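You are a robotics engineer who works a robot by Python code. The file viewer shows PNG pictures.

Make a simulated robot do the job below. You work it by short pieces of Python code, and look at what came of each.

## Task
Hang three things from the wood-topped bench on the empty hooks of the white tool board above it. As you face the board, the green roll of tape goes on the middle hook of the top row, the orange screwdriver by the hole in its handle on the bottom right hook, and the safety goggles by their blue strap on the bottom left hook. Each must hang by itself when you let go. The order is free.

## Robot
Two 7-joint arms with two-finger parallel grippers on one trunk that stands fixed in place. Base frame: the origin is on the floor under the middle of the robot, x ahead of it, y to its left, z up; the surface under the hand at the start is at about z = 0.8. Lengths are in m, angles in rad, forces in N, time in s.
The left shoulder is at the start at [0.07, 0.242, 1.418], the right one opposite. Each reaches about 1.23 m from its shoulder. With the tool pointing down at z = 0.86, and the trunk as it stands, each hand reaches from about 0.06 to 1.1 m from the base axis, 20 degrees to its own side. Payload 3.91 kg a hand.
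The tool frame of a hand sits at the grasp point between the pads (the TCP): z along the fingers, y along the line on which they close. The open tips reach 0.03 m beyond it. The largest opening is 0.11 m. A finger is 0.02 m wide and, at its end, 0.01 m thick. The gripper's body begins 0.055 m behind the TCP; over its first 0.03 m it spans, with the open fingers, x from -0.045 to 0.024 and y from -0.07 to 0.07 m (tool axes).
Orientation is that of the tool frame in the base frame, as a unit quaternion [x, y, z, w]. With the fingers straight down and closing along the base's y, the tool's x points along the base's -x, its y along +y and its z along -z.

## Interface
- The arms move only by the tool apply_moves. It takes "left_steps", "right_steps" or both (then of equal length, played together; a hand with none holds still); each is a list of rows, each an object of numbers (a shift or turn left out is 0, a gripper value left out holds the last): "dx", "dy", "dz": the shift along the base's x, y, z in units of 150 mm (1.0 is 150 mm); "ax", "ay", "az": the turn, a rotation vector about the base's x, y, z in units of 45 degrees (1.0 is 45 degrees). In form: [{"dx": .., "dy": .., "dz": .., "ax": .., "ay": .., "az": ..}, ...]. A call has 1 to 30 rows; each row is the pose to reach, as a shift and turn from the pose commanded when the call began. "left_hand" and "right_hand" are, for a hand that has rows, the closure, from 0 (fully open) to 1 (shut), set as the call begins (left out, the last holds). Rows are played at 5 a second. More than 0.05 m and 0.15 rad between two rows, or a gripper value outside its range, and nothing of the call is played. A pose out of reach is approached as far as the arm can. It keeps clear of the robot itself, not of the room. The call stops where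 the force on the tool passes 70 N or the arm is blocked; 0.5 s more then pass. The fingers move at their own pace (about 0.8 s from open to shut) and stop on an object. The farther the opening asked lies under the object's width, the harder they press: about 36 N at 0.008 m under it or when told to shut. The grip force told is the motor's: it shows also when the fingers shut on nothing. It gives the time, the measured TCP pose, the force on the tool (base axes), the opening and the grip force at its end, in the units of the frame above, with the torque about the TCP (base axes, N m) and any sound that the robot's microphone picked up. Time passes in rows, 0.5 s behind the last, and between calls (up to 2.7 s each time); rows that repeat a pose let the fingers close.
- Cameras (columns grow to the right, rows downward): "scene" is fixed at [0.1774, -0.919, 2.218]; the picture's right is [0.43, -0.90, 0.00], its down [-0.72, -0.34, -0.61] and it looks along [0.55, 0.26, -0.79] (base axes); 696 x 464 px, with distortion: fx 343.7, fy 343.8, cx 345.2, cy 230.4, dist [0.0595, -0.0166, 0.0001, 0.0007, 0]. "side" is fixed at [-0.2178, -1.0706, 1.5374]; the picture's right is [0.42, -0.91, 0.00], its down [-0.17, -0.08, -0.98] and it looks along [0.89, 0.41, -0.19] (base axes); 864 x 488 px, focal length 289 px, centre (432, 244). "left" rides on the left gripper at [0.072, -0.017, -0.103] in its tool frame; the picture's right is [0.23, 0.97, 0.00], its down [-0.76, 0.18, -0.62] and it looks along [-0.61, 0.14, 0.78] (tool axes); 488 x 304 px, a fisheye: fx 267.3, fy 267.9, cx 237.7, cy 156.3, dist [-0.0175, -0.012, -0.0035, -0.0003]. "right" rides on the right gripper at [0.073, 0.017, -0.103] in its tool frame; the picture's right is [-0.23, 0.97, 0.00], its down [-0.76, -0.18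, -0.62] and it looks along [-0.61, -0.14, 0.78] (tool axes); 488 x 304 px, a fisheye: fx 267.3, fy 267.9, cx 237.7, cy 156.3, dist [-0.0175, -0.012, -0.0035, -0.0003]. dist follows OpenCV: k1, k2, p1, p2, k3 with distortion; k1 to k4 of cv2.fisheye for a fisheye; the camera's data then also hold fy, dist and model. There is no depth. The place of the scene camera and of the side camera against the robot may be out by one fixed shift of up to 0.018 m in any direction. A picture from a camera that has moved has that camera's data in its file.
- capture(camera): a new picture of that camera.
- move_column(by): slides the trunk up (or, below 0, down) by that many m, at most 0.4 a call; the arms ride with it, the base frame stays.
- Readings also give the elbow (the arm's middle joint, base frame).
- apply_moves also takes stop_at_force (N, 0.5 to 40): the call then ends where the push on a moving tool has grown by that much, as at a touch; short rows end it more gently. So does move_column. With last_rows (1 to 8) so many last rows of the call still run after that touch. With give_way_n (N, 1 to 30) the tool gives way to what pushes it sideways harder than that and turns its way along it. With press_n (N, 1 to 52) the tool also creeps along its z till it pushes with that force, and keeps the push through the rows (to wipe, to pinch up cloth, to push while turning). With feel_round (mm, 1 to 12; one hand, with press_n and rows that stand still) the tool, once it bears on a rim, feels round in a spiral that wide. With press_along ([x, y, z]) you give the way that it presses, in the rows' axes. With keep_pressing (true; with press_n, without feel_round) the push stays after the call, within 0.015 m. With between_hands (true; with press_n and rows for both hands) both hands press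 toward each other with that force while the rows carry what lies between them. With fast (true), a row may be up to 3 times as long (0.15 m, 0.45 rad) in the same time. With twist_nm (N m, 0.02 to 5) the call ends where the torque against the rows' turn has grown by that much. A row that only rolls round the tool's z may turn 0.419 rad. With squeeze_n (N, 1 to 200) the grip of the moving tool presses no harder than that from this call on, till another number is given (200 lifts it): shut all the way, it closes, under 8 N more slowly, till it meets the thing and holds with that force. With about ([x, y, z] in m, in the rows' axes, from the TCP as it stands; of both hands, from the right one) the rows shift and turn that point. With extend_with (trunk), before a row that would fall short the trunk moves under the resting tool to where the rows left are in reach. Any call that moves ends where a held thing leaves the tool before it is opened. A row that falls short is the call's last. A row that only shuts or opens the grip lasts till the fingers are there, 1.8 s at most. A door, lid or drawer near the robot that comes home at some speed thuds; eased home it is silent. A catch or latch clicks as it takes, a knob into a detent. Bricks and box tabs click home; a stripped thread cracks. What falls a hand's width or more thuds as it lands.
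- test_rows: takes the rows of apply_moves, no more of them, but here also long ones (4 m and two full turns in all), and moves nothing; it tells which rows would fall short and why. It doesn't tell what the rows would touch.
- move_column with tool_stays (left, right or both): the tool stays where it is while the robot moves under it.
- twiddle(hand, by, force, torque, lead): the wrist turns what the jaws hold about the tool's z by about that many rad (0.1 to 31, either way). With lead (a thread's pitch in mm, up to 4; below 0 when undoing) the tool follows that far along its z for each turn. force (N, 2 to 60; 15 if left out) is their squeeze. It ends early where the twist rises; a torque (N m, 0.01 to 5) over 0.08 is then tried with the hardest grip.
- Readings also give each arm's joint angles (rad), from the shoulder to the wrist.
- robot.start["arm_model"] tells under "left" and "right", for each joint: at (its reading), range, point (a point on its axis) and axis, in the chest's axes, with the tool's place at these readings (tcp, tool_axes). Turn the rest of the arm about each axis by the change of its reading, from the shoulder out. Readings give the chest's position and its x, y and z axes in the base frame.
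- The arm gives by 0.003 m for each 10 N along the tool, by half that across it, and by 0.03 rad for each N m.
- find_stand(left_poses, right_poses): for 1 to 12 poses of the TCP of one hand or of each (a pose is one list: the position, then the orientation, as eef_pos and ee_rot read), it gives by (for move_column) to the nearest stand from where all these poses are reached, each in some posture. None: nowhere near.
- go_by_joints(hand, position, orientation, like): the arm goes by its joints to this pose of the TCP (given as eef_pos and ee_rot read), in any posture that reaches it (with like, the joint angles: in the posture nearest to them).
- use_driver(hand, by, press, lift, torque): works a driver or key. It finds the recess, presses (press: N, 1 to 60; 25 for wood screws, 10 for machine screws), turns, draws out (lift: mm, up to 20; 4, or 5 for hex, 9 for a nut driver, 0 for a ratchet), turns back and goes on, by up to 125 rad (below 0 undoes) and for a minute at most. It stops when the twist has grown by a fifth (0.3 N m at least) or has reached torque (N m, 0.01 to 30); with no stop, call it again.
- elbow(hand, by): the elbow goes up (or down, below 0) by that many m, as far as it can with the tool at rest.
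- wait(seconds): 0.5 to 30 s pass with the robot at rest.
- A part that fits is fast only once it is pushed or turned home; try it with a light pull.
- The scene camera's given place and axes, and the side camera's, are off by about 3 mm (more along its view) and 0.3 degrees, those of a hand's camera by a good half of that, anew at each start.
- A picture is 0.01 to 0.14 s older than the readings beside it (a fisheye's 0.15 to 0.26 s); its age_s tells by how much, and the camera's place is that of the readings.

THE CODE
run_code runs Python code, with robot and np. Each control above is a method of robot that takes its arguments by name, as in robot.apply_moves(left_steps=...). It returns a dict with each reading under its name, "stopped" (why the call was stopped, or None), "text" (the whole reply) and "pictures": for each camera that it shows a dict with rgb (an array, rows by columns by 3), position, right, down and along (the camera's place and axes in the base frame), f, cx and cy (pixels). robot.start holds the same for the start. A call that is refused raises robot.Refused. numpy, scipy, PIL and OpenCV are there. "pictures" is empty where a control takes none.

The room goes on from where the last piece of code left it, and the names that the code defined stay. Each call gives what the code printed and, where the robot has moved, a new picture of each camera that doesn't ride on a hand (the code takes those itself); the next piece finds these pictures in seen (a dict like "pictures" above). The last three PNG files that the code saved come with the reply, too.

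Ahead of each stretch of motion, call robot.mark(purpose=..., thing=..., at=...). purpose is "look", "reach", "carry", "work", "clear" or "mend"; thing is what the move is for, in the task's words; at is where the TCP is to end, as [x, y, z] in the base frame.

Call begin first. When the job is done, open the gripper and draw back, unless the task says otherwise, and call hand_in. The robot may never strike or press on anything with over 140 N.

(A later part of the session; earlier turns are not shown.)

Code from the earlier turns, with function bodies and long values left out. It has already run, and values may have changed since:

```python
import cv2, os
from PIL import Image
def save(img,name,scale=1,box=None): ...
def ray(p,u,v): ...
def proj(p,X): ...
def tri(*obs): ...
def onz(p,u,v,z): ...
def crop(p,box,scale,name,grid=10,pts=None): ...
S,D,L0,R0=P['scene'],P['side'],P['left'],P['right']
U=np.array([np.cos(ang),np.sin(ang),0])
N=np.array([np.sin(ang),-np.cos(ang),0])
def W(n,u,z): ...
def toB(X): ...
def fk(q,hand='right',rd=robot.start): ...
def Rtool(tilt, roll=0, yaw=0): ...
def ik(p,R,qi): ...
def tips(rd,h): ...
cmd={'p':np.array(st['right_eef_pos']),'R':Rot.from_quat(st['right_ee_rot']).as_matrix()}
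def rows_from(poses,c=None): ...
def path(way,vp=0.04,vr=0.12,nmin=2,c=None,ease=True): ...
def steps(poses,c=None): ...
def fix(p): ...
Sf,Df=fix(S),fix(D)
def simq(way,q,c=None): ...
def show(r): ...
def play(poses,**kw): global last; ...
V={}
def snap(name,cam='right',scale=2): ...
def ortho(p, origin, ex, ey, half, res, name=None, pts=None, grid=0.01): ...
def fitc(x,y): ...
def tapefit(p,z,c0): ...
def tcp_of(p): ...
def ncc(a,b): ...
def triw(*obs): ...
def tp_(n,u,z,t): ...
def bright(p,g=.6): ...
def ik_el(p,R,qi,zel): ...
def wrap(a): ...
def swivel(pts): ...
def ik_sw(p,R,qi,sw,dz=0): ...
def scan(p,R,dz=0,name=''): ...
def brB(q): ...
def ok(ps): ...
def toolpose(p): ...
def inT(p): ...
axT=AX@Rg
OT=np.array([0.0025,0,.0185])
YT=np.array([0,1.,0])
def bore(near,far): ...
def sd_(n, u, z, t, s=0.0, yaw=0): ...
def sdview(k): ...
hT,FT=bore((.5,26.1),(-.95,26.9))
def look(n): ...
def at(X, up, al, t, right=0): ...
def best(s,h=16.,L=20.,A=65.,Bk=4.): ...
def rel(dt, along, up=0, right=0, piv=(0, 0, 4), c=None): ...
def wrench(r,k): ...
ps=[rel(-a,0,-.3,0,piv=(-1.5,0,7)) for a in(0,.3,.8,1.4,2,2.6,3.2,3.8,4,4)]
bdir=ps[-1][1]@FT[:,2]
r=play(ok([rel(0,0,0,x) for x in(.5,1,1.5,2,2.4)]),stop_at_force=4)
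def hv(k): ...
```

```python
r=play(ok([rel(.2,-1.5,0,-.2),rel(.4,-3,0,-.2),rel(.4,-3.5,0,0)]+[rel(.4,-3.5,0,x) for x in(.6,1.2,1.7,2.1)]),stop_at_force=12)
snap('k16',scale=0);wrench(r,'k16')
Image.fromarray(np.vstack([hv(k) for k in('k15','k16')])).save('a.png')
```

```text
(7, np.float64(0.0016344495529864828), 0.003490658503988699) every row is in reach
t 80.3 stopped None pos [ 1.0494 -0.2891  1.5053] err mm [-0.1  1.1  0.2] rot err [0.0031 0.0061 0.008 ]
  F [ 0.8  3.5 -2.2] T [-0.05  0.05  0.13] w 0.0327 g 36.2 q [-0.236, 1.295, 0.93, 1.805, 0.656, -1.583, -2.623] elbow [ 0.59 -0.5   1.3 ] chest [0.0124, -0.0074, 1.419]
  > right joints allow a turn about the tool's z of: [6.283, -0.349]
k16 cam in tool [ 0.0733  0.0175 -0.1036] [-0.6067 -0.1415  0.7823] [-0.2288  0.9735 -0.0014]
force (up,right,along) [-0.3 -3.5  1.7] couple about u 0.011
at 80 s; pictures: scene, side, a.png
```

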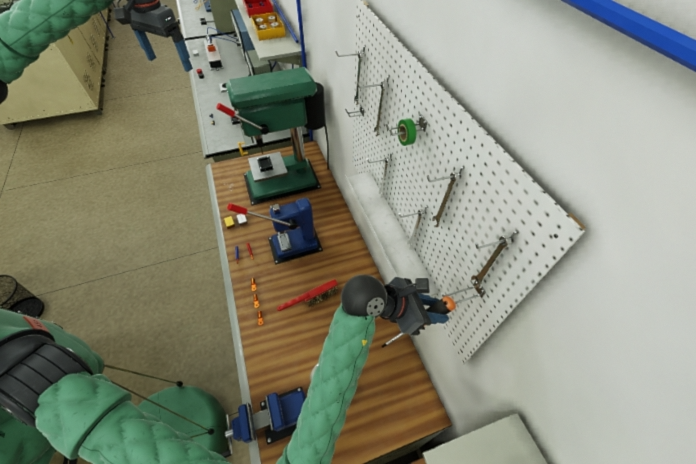

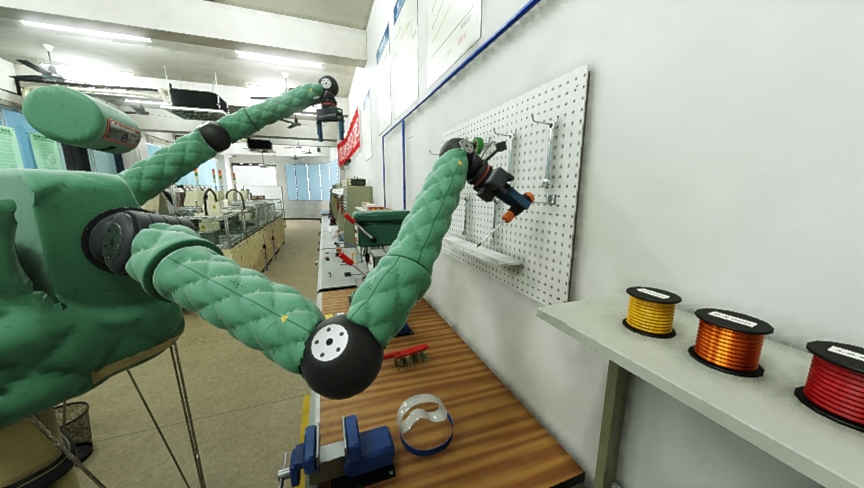

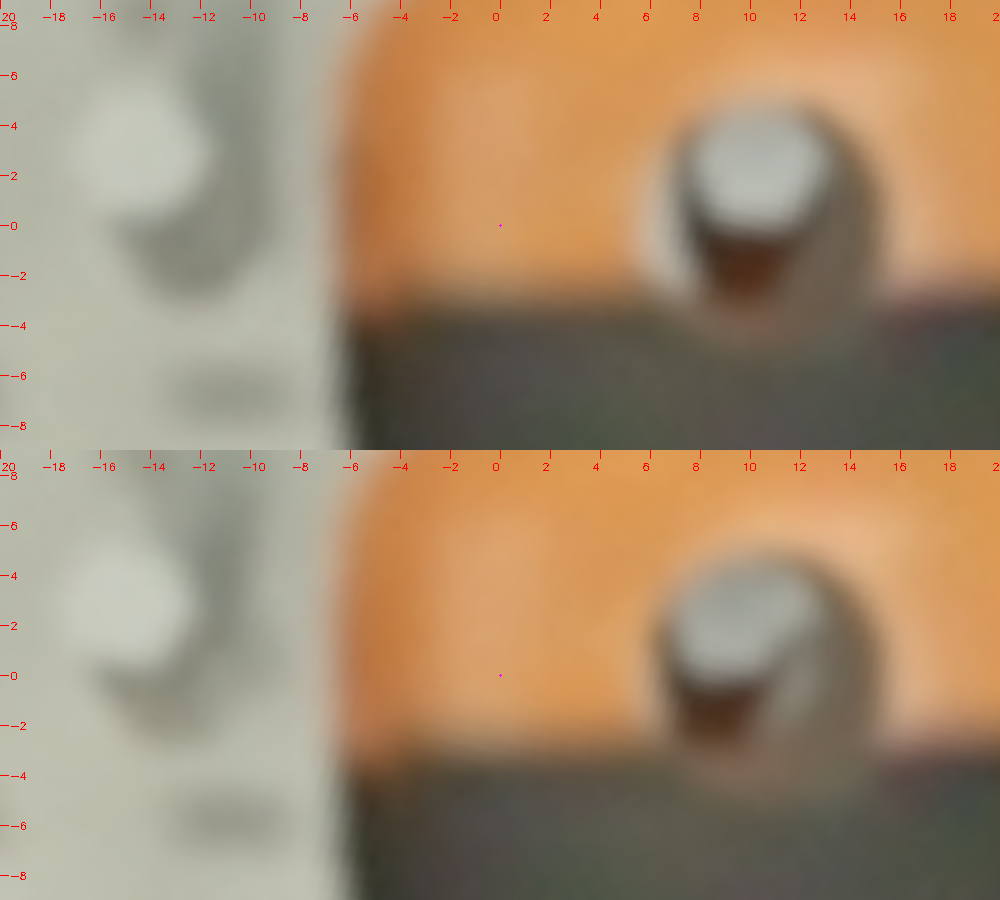

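```python
ps=[rel(a,0,0,-1.9,piv=(-2.2,0,7)) for a in(0,0,0,-1,-2,-3,-4,-5,-5,-4,-3,-3)]
bdir=ps[-1][1]@FT[:,2]
r=play(ok(ps),press_n=12,press_along=bdir.tolist())
cmd['p']=np.array(r['right_eef_pos'])
look('17');wrench(r,'k17')
Image.fromarray(np.vstack([hv(k) for k in('k13','k17')])).save('a.png')
```

```text
(12, np.float64(0.001900000000000028), 0.017453292519943292) every row is in reach
t 83.0 stopped None pos [ 1.0482 -0.2867  1.5038] err mm [-1.4  1.6  0.9] rot err [ 0.0006 -0.0027  0.0018]
  F [-7.3  0.7  7.9] T [-0.18 -0.02 -0.05] w 0.0327 g 36.3 q [-0.239, 1.276, 0.922, 1.819, 0.609, -1.532, -2.608] elbow [ 0.58 -0.51  1.29] chest [0.0088, -0.0056, 1.4177]
  > right joints allow a turn about the tool's z of: [6.283, -0.524]
k17 cam in tool [ 0.0747  0.0192 -0.1028] [-0.6074 -0.1437  0.7813] [-0.2273  0.9738  0.0024]
far mouth [ 1.0979 -0.2914  1.5024] bore [ 0.6537 -0.0009 -0.7568]
Rt in bore frame (up,right,along) mm [ 1.7 -1.  -6.1]
Rb in bore frame (up,right,along) mm [-3.4 -1.1 11.9]
Lt in bore frame (up,right,along) mm [  0.9 -22.8  -6.8]
force (up,right,along) [  0.1  -0.7 -11.3] couple about u 0.397
at 83 s; pictures: scene, side, b.png, c.png, a.png
```

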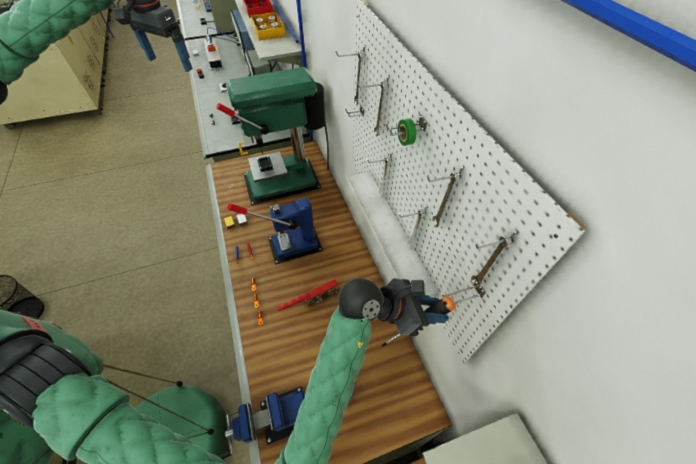

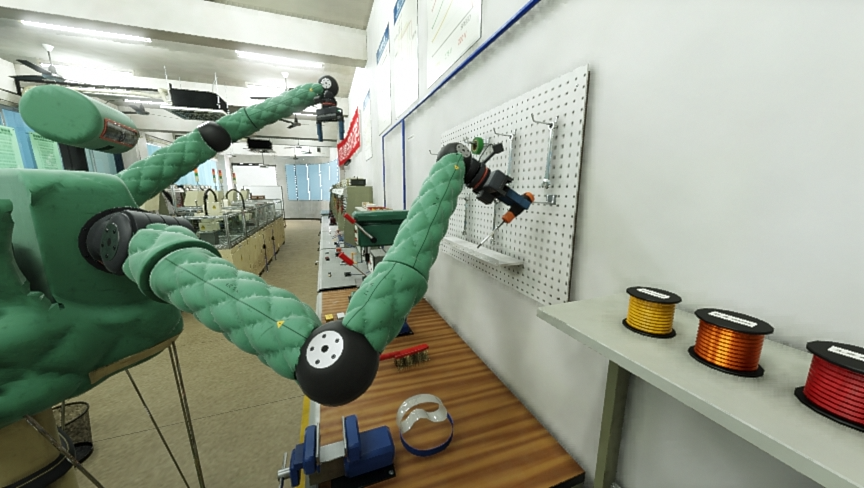

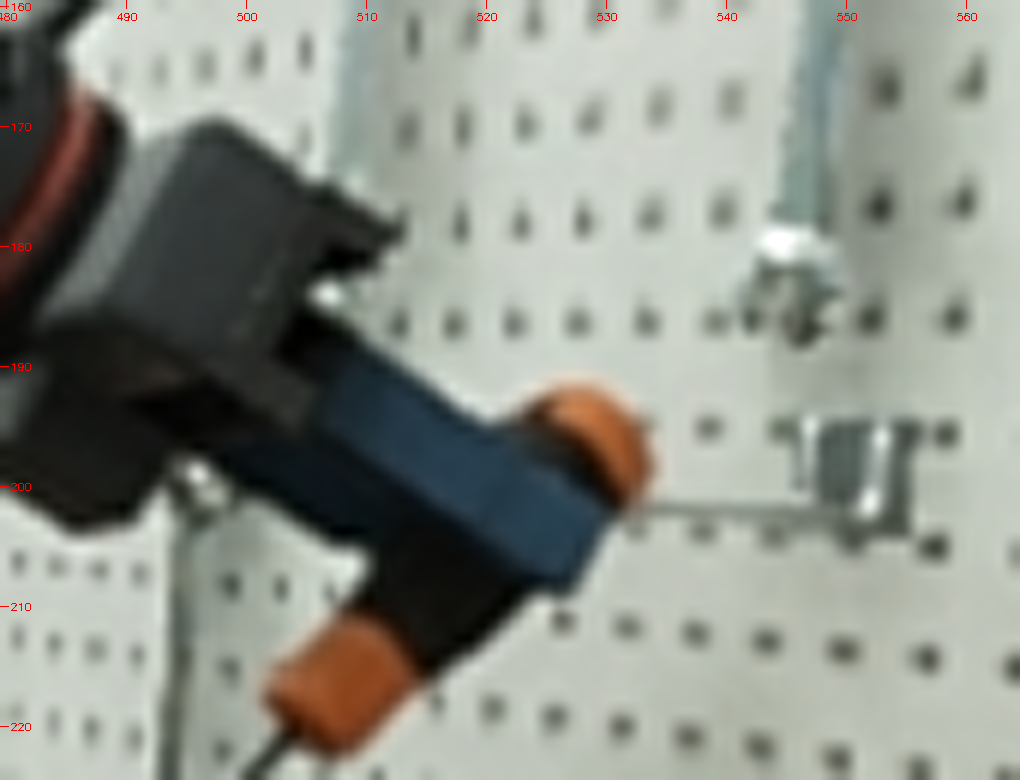

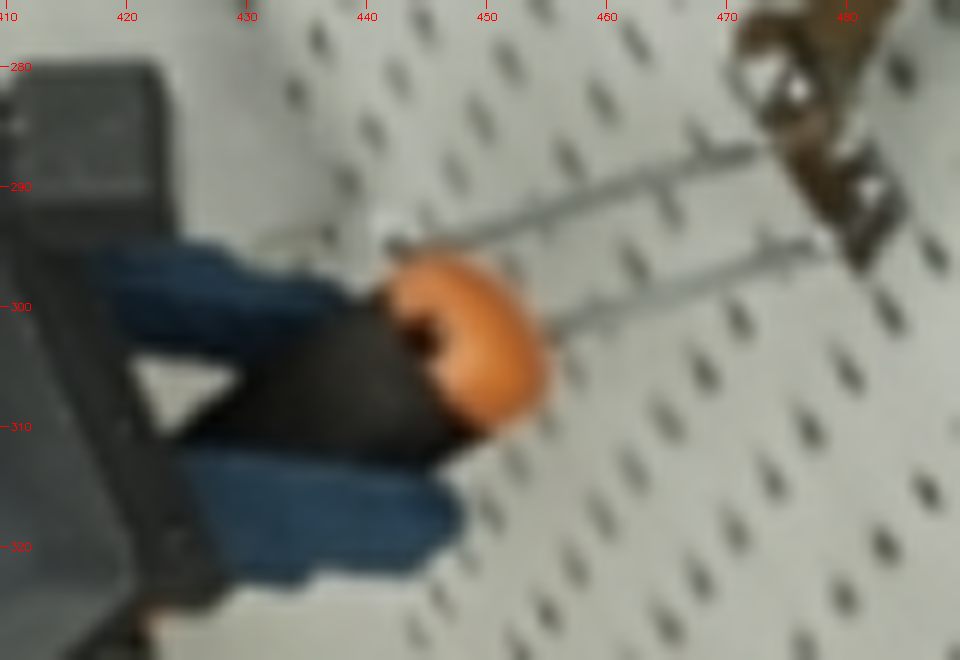

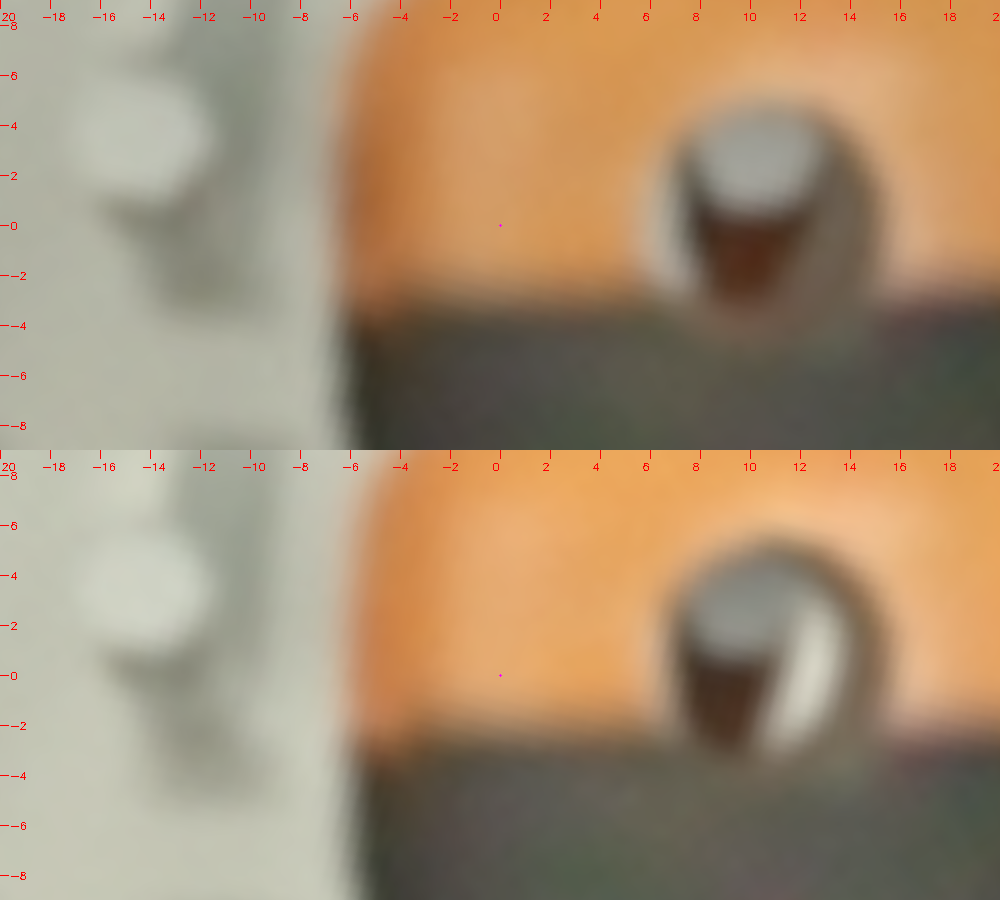

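```python
Image.fromarray(np.hstack([ortho(bright(inT(V[k]),.6),OT,YT,axT,(.03,.05),.0001,grid=.005)[3] for k in('k13','k17')])).save('a.png')
for n,nm in(('13','b.png'),('17','c.png')):
    P_,R_=toolpose(V['k'+n]);pts=np.array([P_+R_@(hT+FT@np.array(x)) for x in[(0,0,0),(0,0,.0163),(0,0,-.0163),(.014,0,0),(-.088,0,0),(-.186,0,0)]])
    crop(V['d'+n],(465,180,545,260),8,'x1.png',10,proj(V['d'+n],pts));crop(V['s'+n],(375,280,465,360),8,'x2.png',10,proj(V['s'+n],pts))
    im=np.hstack([np.array(Image.open(f)) for f in('x1.png','x2.png')]);os.remove('x1.png');os.remove('x2.png');Image.fromarray(im).save(nm)
```

```text
at 83 s; pictures: a.png, b.png, c.png
```

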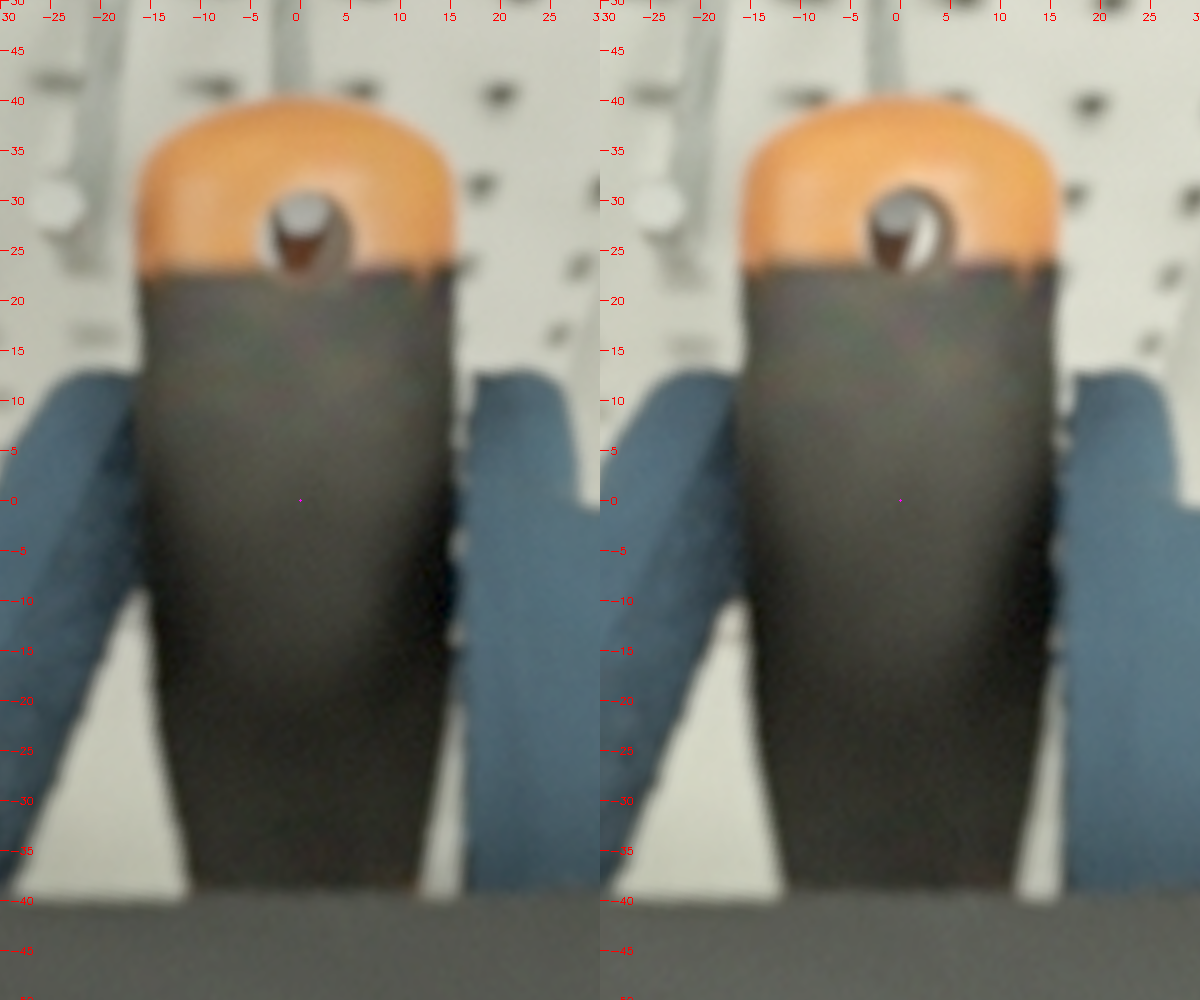

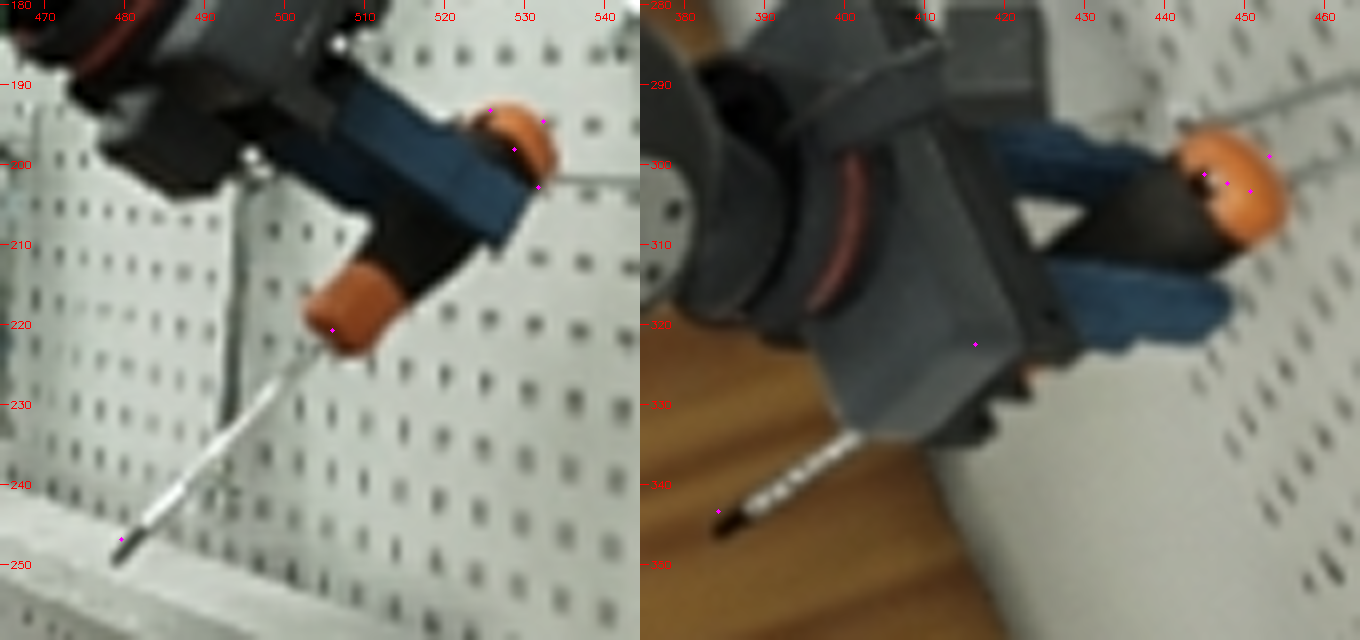

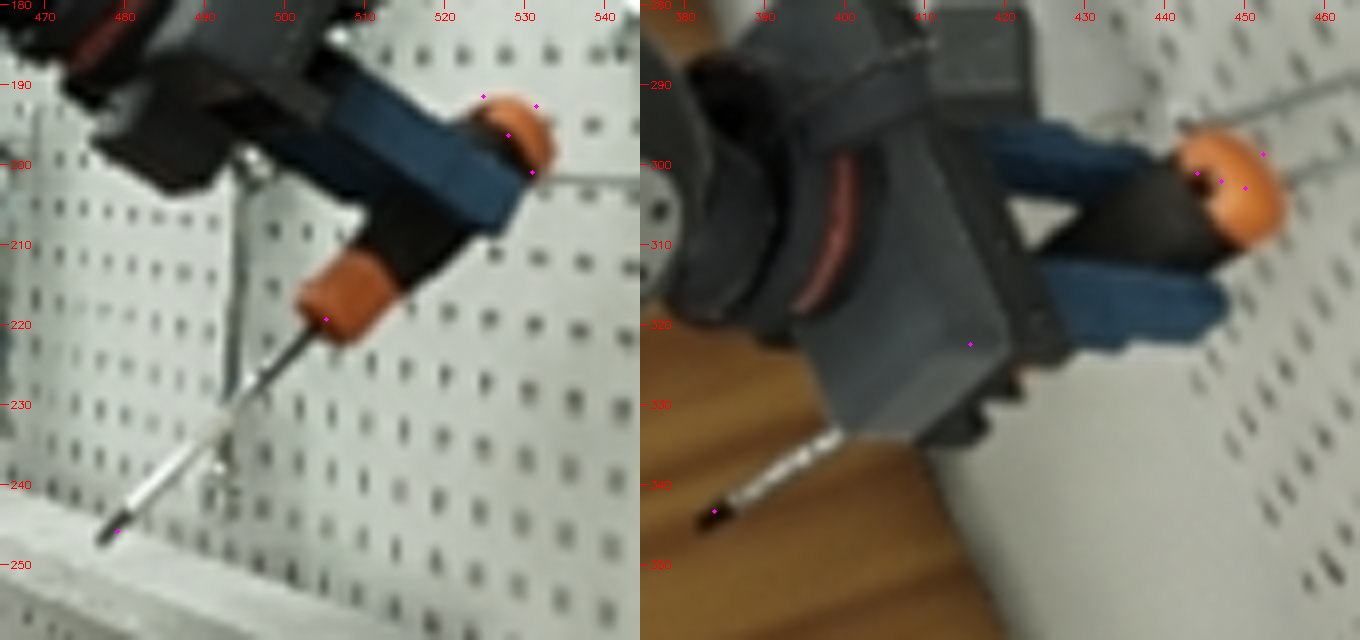

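```python
ps=[rel(a,0,0,0,piv=(-2.2,0,8)) for a in(1.5,3,4.5,4.5,4.5,4.5,4.5,3.7,3,2.3,1.7,1.7)]
bdir=ps[3][1]@FT[:,2]
r=play(ok(ps),press_n=6,press_along=bdir.tolist())
cmd['p']=np.array(r['right_eef_pos'])
look('18');wrench(r,'k18')
Image.fromarray(np.vstack([hv(k) for k in('k13','k18')])).save('a.png')
```

```text
(12, np.float64(0.0010697003430144062), 0.026179938779915014) every row is in reach
t 85.9 stopped None pos [ 1.0507 -0.2883  1.5032] err mm [ 2.6 -1.6 -1.8] rot err [0.0037 0.0024 0.0079]
  F [-4.   0.2  0.1] T [-0.   -0.16 -0.05] w 0.0325 g 36.5 q [-0.234, 1.286, 0.92, 1.808, 0.634, -1.555, -2.616] elbow [ 0.58 -0.51  1.3 ] chest [0.0096, -0.0069, 1.4191]
  > right joints allow a turn about the tool's z of: [6.283, -0.349]
k18 cam in tool [ 0.0727  0.0172 -0.103 ] [-0.6058 -0.14    0.7833] [-0.2269  0.9739 -0.0015]
far mouth [ 1.0995 -0.2914  1.4986] bore [ 0.6288  0.0009 -0.7776]
Rt in bore frame (up,right,along) mm [  2.1  -1.  -10.2]
Rb in bore frame (up,right,along) mm [-2.4 -1.1  8. ]
Lt in bore frame (up,right,along) mm [  1.4 -22.8 -10.8]
force (up,right,along) [-2.6 -0.2 -3.1] couple about u -0.077
at 86 s; pictures: scene, side, b.png, c.png, a.png
```

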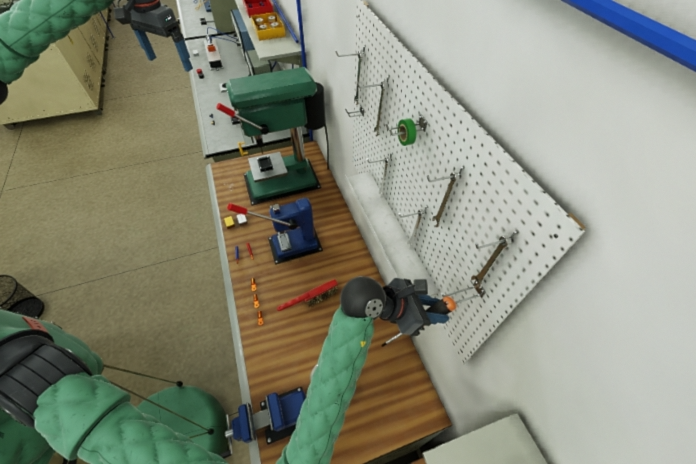

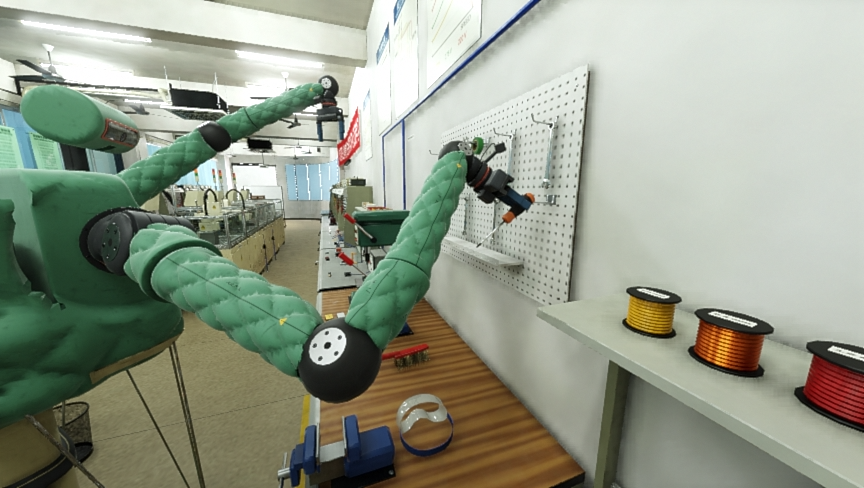

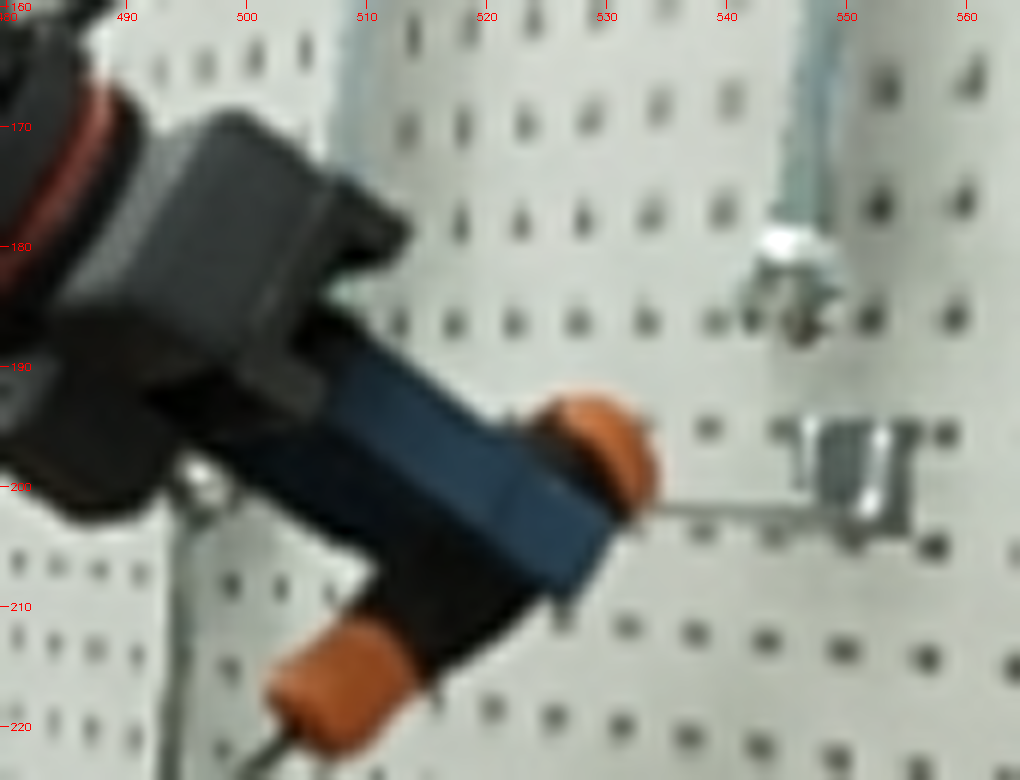

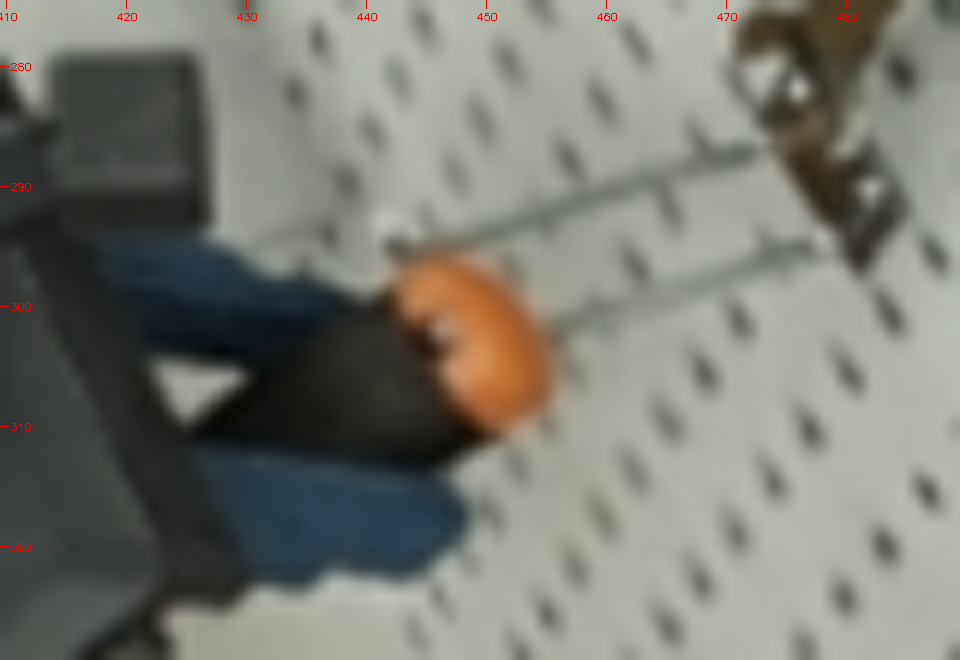

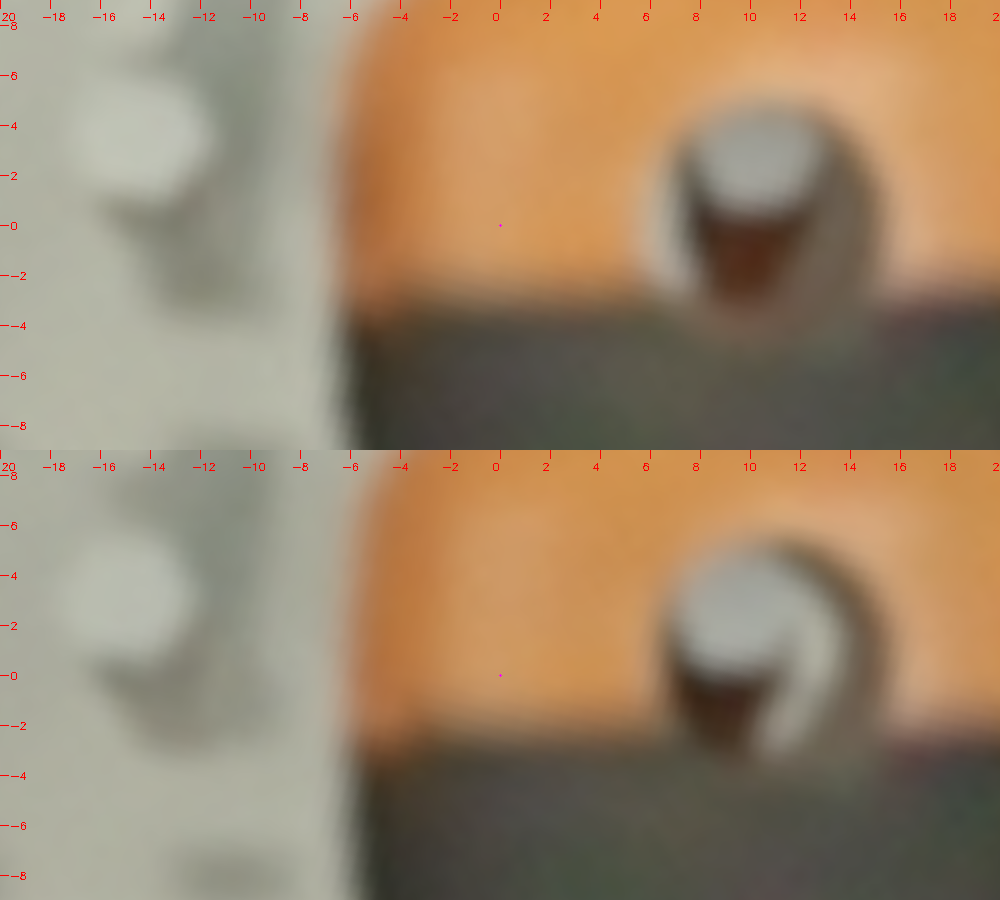

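```python
back=cmd['p']-cmd['R'][:,2]*.085
robot.mark(purpose='clear',thing='orange screwdriver',at=back.tolist())
r=play([rel(-1,0,0,0,piv=(-2.2,0,8))]*2,right_hand=0.48)
snap('k19',scale=0)
r=play(ok(path([(back,cmd['R'])],vp=.02)))
snap('k20',scale=0);snap('d20','side',0);snap('s20','scene',0)
Image.fromarray(np.hstack([cv2.resize(V[k]['rgb'][0:220,130:340],None,fx=3,fy=3,interpolation=cv2.INTER_CUBIC) for k in('k19','k20')])).save('a.png')
crop(V['d20'],(440,150,570,265),8,'b.png',10);crop(V['s20'],(360,265,495,360),8,'c.png',10)
```

```text
t 87.6 stopped None pos [ 1.0517 -0.2894  1.5012] err mm [ 1.  -1.1 -1.3] rot err [0.0062 0.0038 0.0095]
  F [ 0.4  0.4 -0.3] T [-0.01 -0.04 -0.01] w 0.0576 g 0.1 q [-0.234, 1.276, 0.922, 1.815, 0.623, -1.543, -2.613] elbow [ 0.58 -0.51  1.29] chest [0.0109, -0.0086, 1.4178]
  > right joints allow a turn about the tool's z of: [6.283, -0.349]
k19 cam in tool [ 0.0726  0.0157 -0.1024] [-0.6091 -0.1395  0.7808] [-0.2265  0.974  -0.0027]
(7, np.float64(0.016878472993335735), 1.3391310399469297e-16) every row is in reach
t 89.3 stopped None pos [ 0.9818 -0.2764  1.5469] err mm [ 1.3 -2.  -2.2] rot err [0.0056 0.0034 0.0071]
  F [-0.6  0.4 -0.5] T [0.01 0.05 0.02] w 0.0576 g 0.0 q [-0.204, 1.271, 1.0, 1.95, 0.646, -1.712, -2.618] elbow [ 0.58 -0.51  1.29] chest [0.0096, -0.0074, 1.4181]
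  > right joints allow a turn about the tool's z of: [6.283, -0.349]
k20 cam in tool [ 0.0725  0.0153 -0.1042] [-0.6062 -0.1437  0.7823] [-0.2279  0.9736  0.0024]
at 89 s; pictures: scene, side, a.png, b.png, c.png
```

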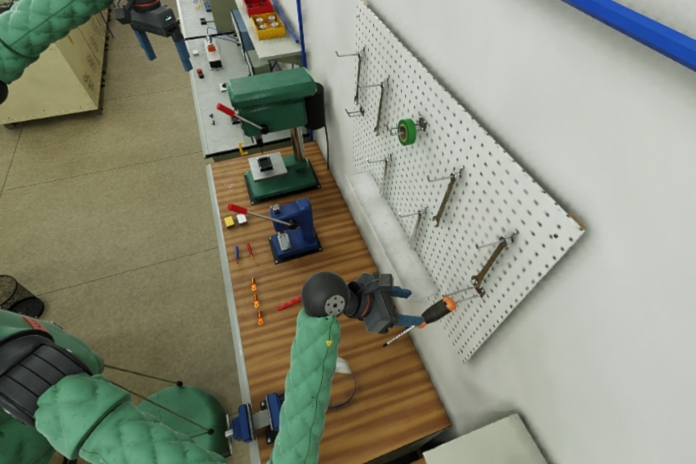

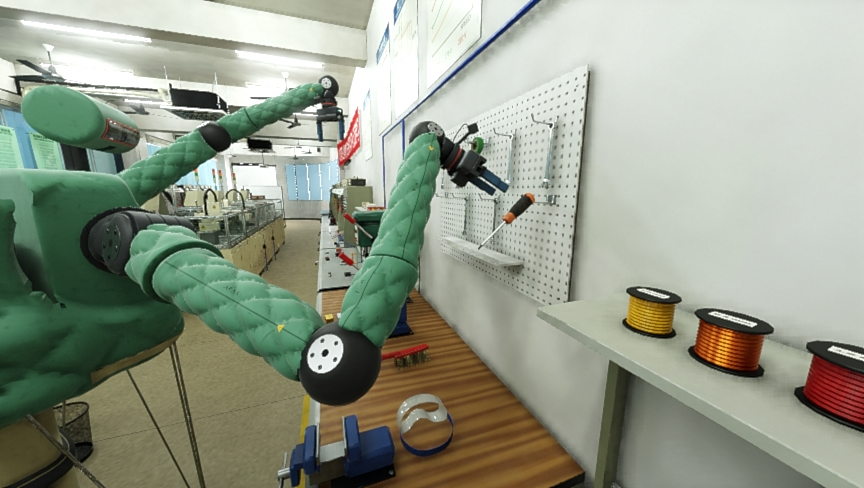

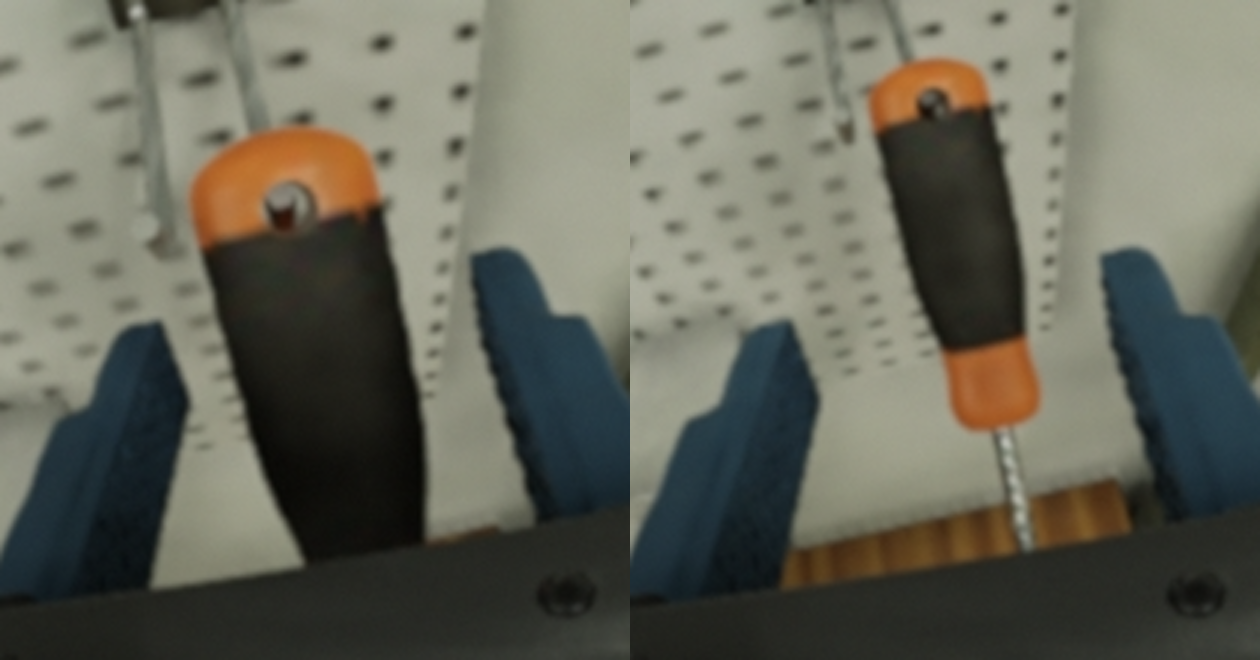

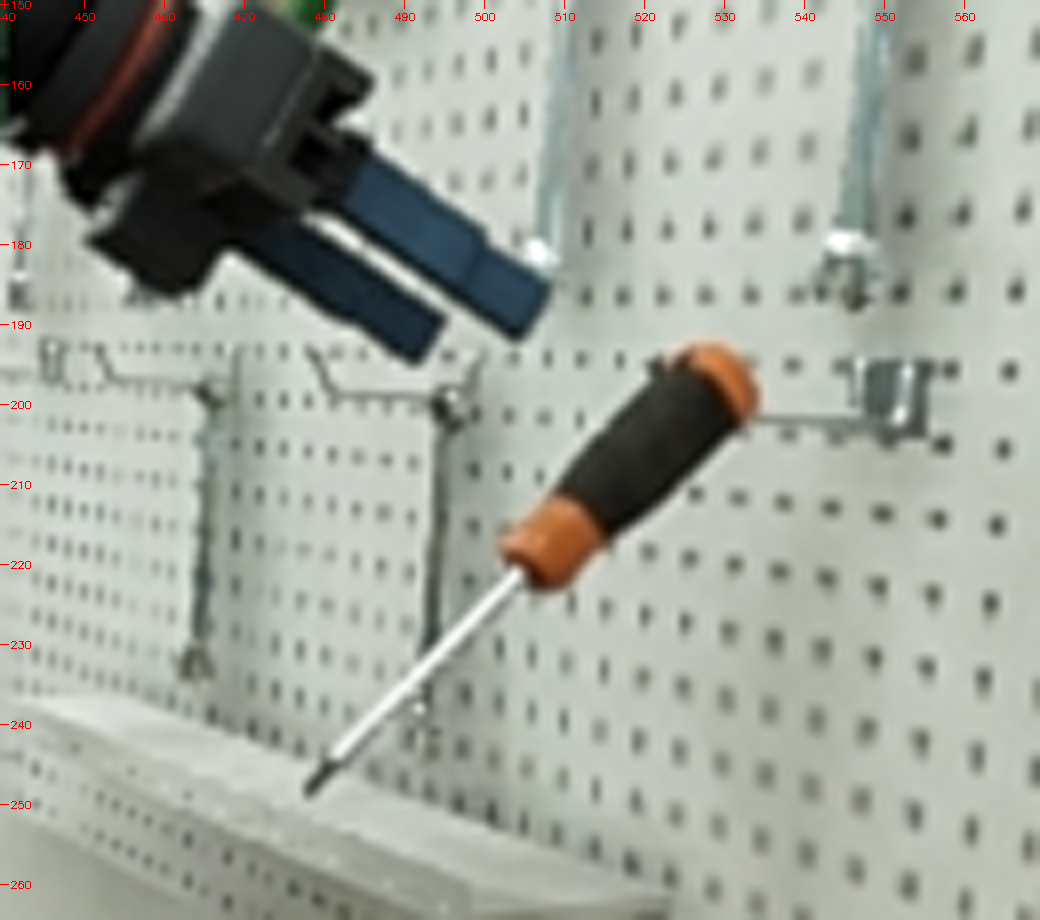

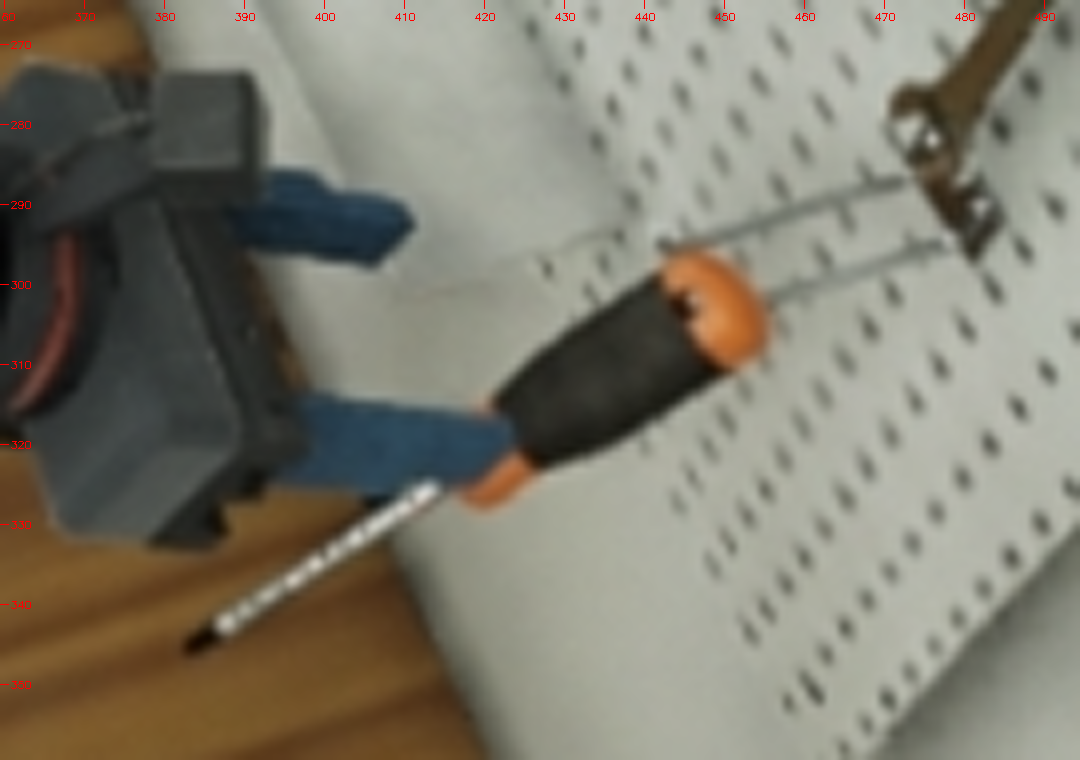

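```python
def tile(ims,name): Image.fromarray(np.hstack(ims)).save(name)
def cr(p,box,s,g=10,pts=None):
    crop(p,box,s,'/tmp/x.png',g,pts);return np.array(Image.open('/tmp/x.png'))
a=np.hstack([cr(V['t8'],(55,130,100,175),12),cr(V['t11'],(40,183,85,228),12)]);b=np.hstack([cr(Sf,(338,97,368,127),18),cr(Df,(426,180,456,210),18)])
Image.fromarray(np.vstack([a,b])).save('a.png')
a=np.hstack([ortho(bright(p,.8),W(.83,-.19,.865),-U,N,(.11,.11),.0005,grid=.02)[3] for p in(Sf,Df,R0)])
b=np.hstack([ortho(bright(p,.8),W(.83,-.19,.865),-U,N,(.11,.11),.0005,grid=.02)[3] for p in(V['t1'],V['k1'],V['k2'])])
Image.fromarray(np.vstack([a,b])).save('b.png')
tile([cr(bright(V[k]),(330,0,488,240),3,20) for k in('k3','t6','t3')],'c.png')
```

```text
at 89 s; pictures: b.png, x.png, c.png
```

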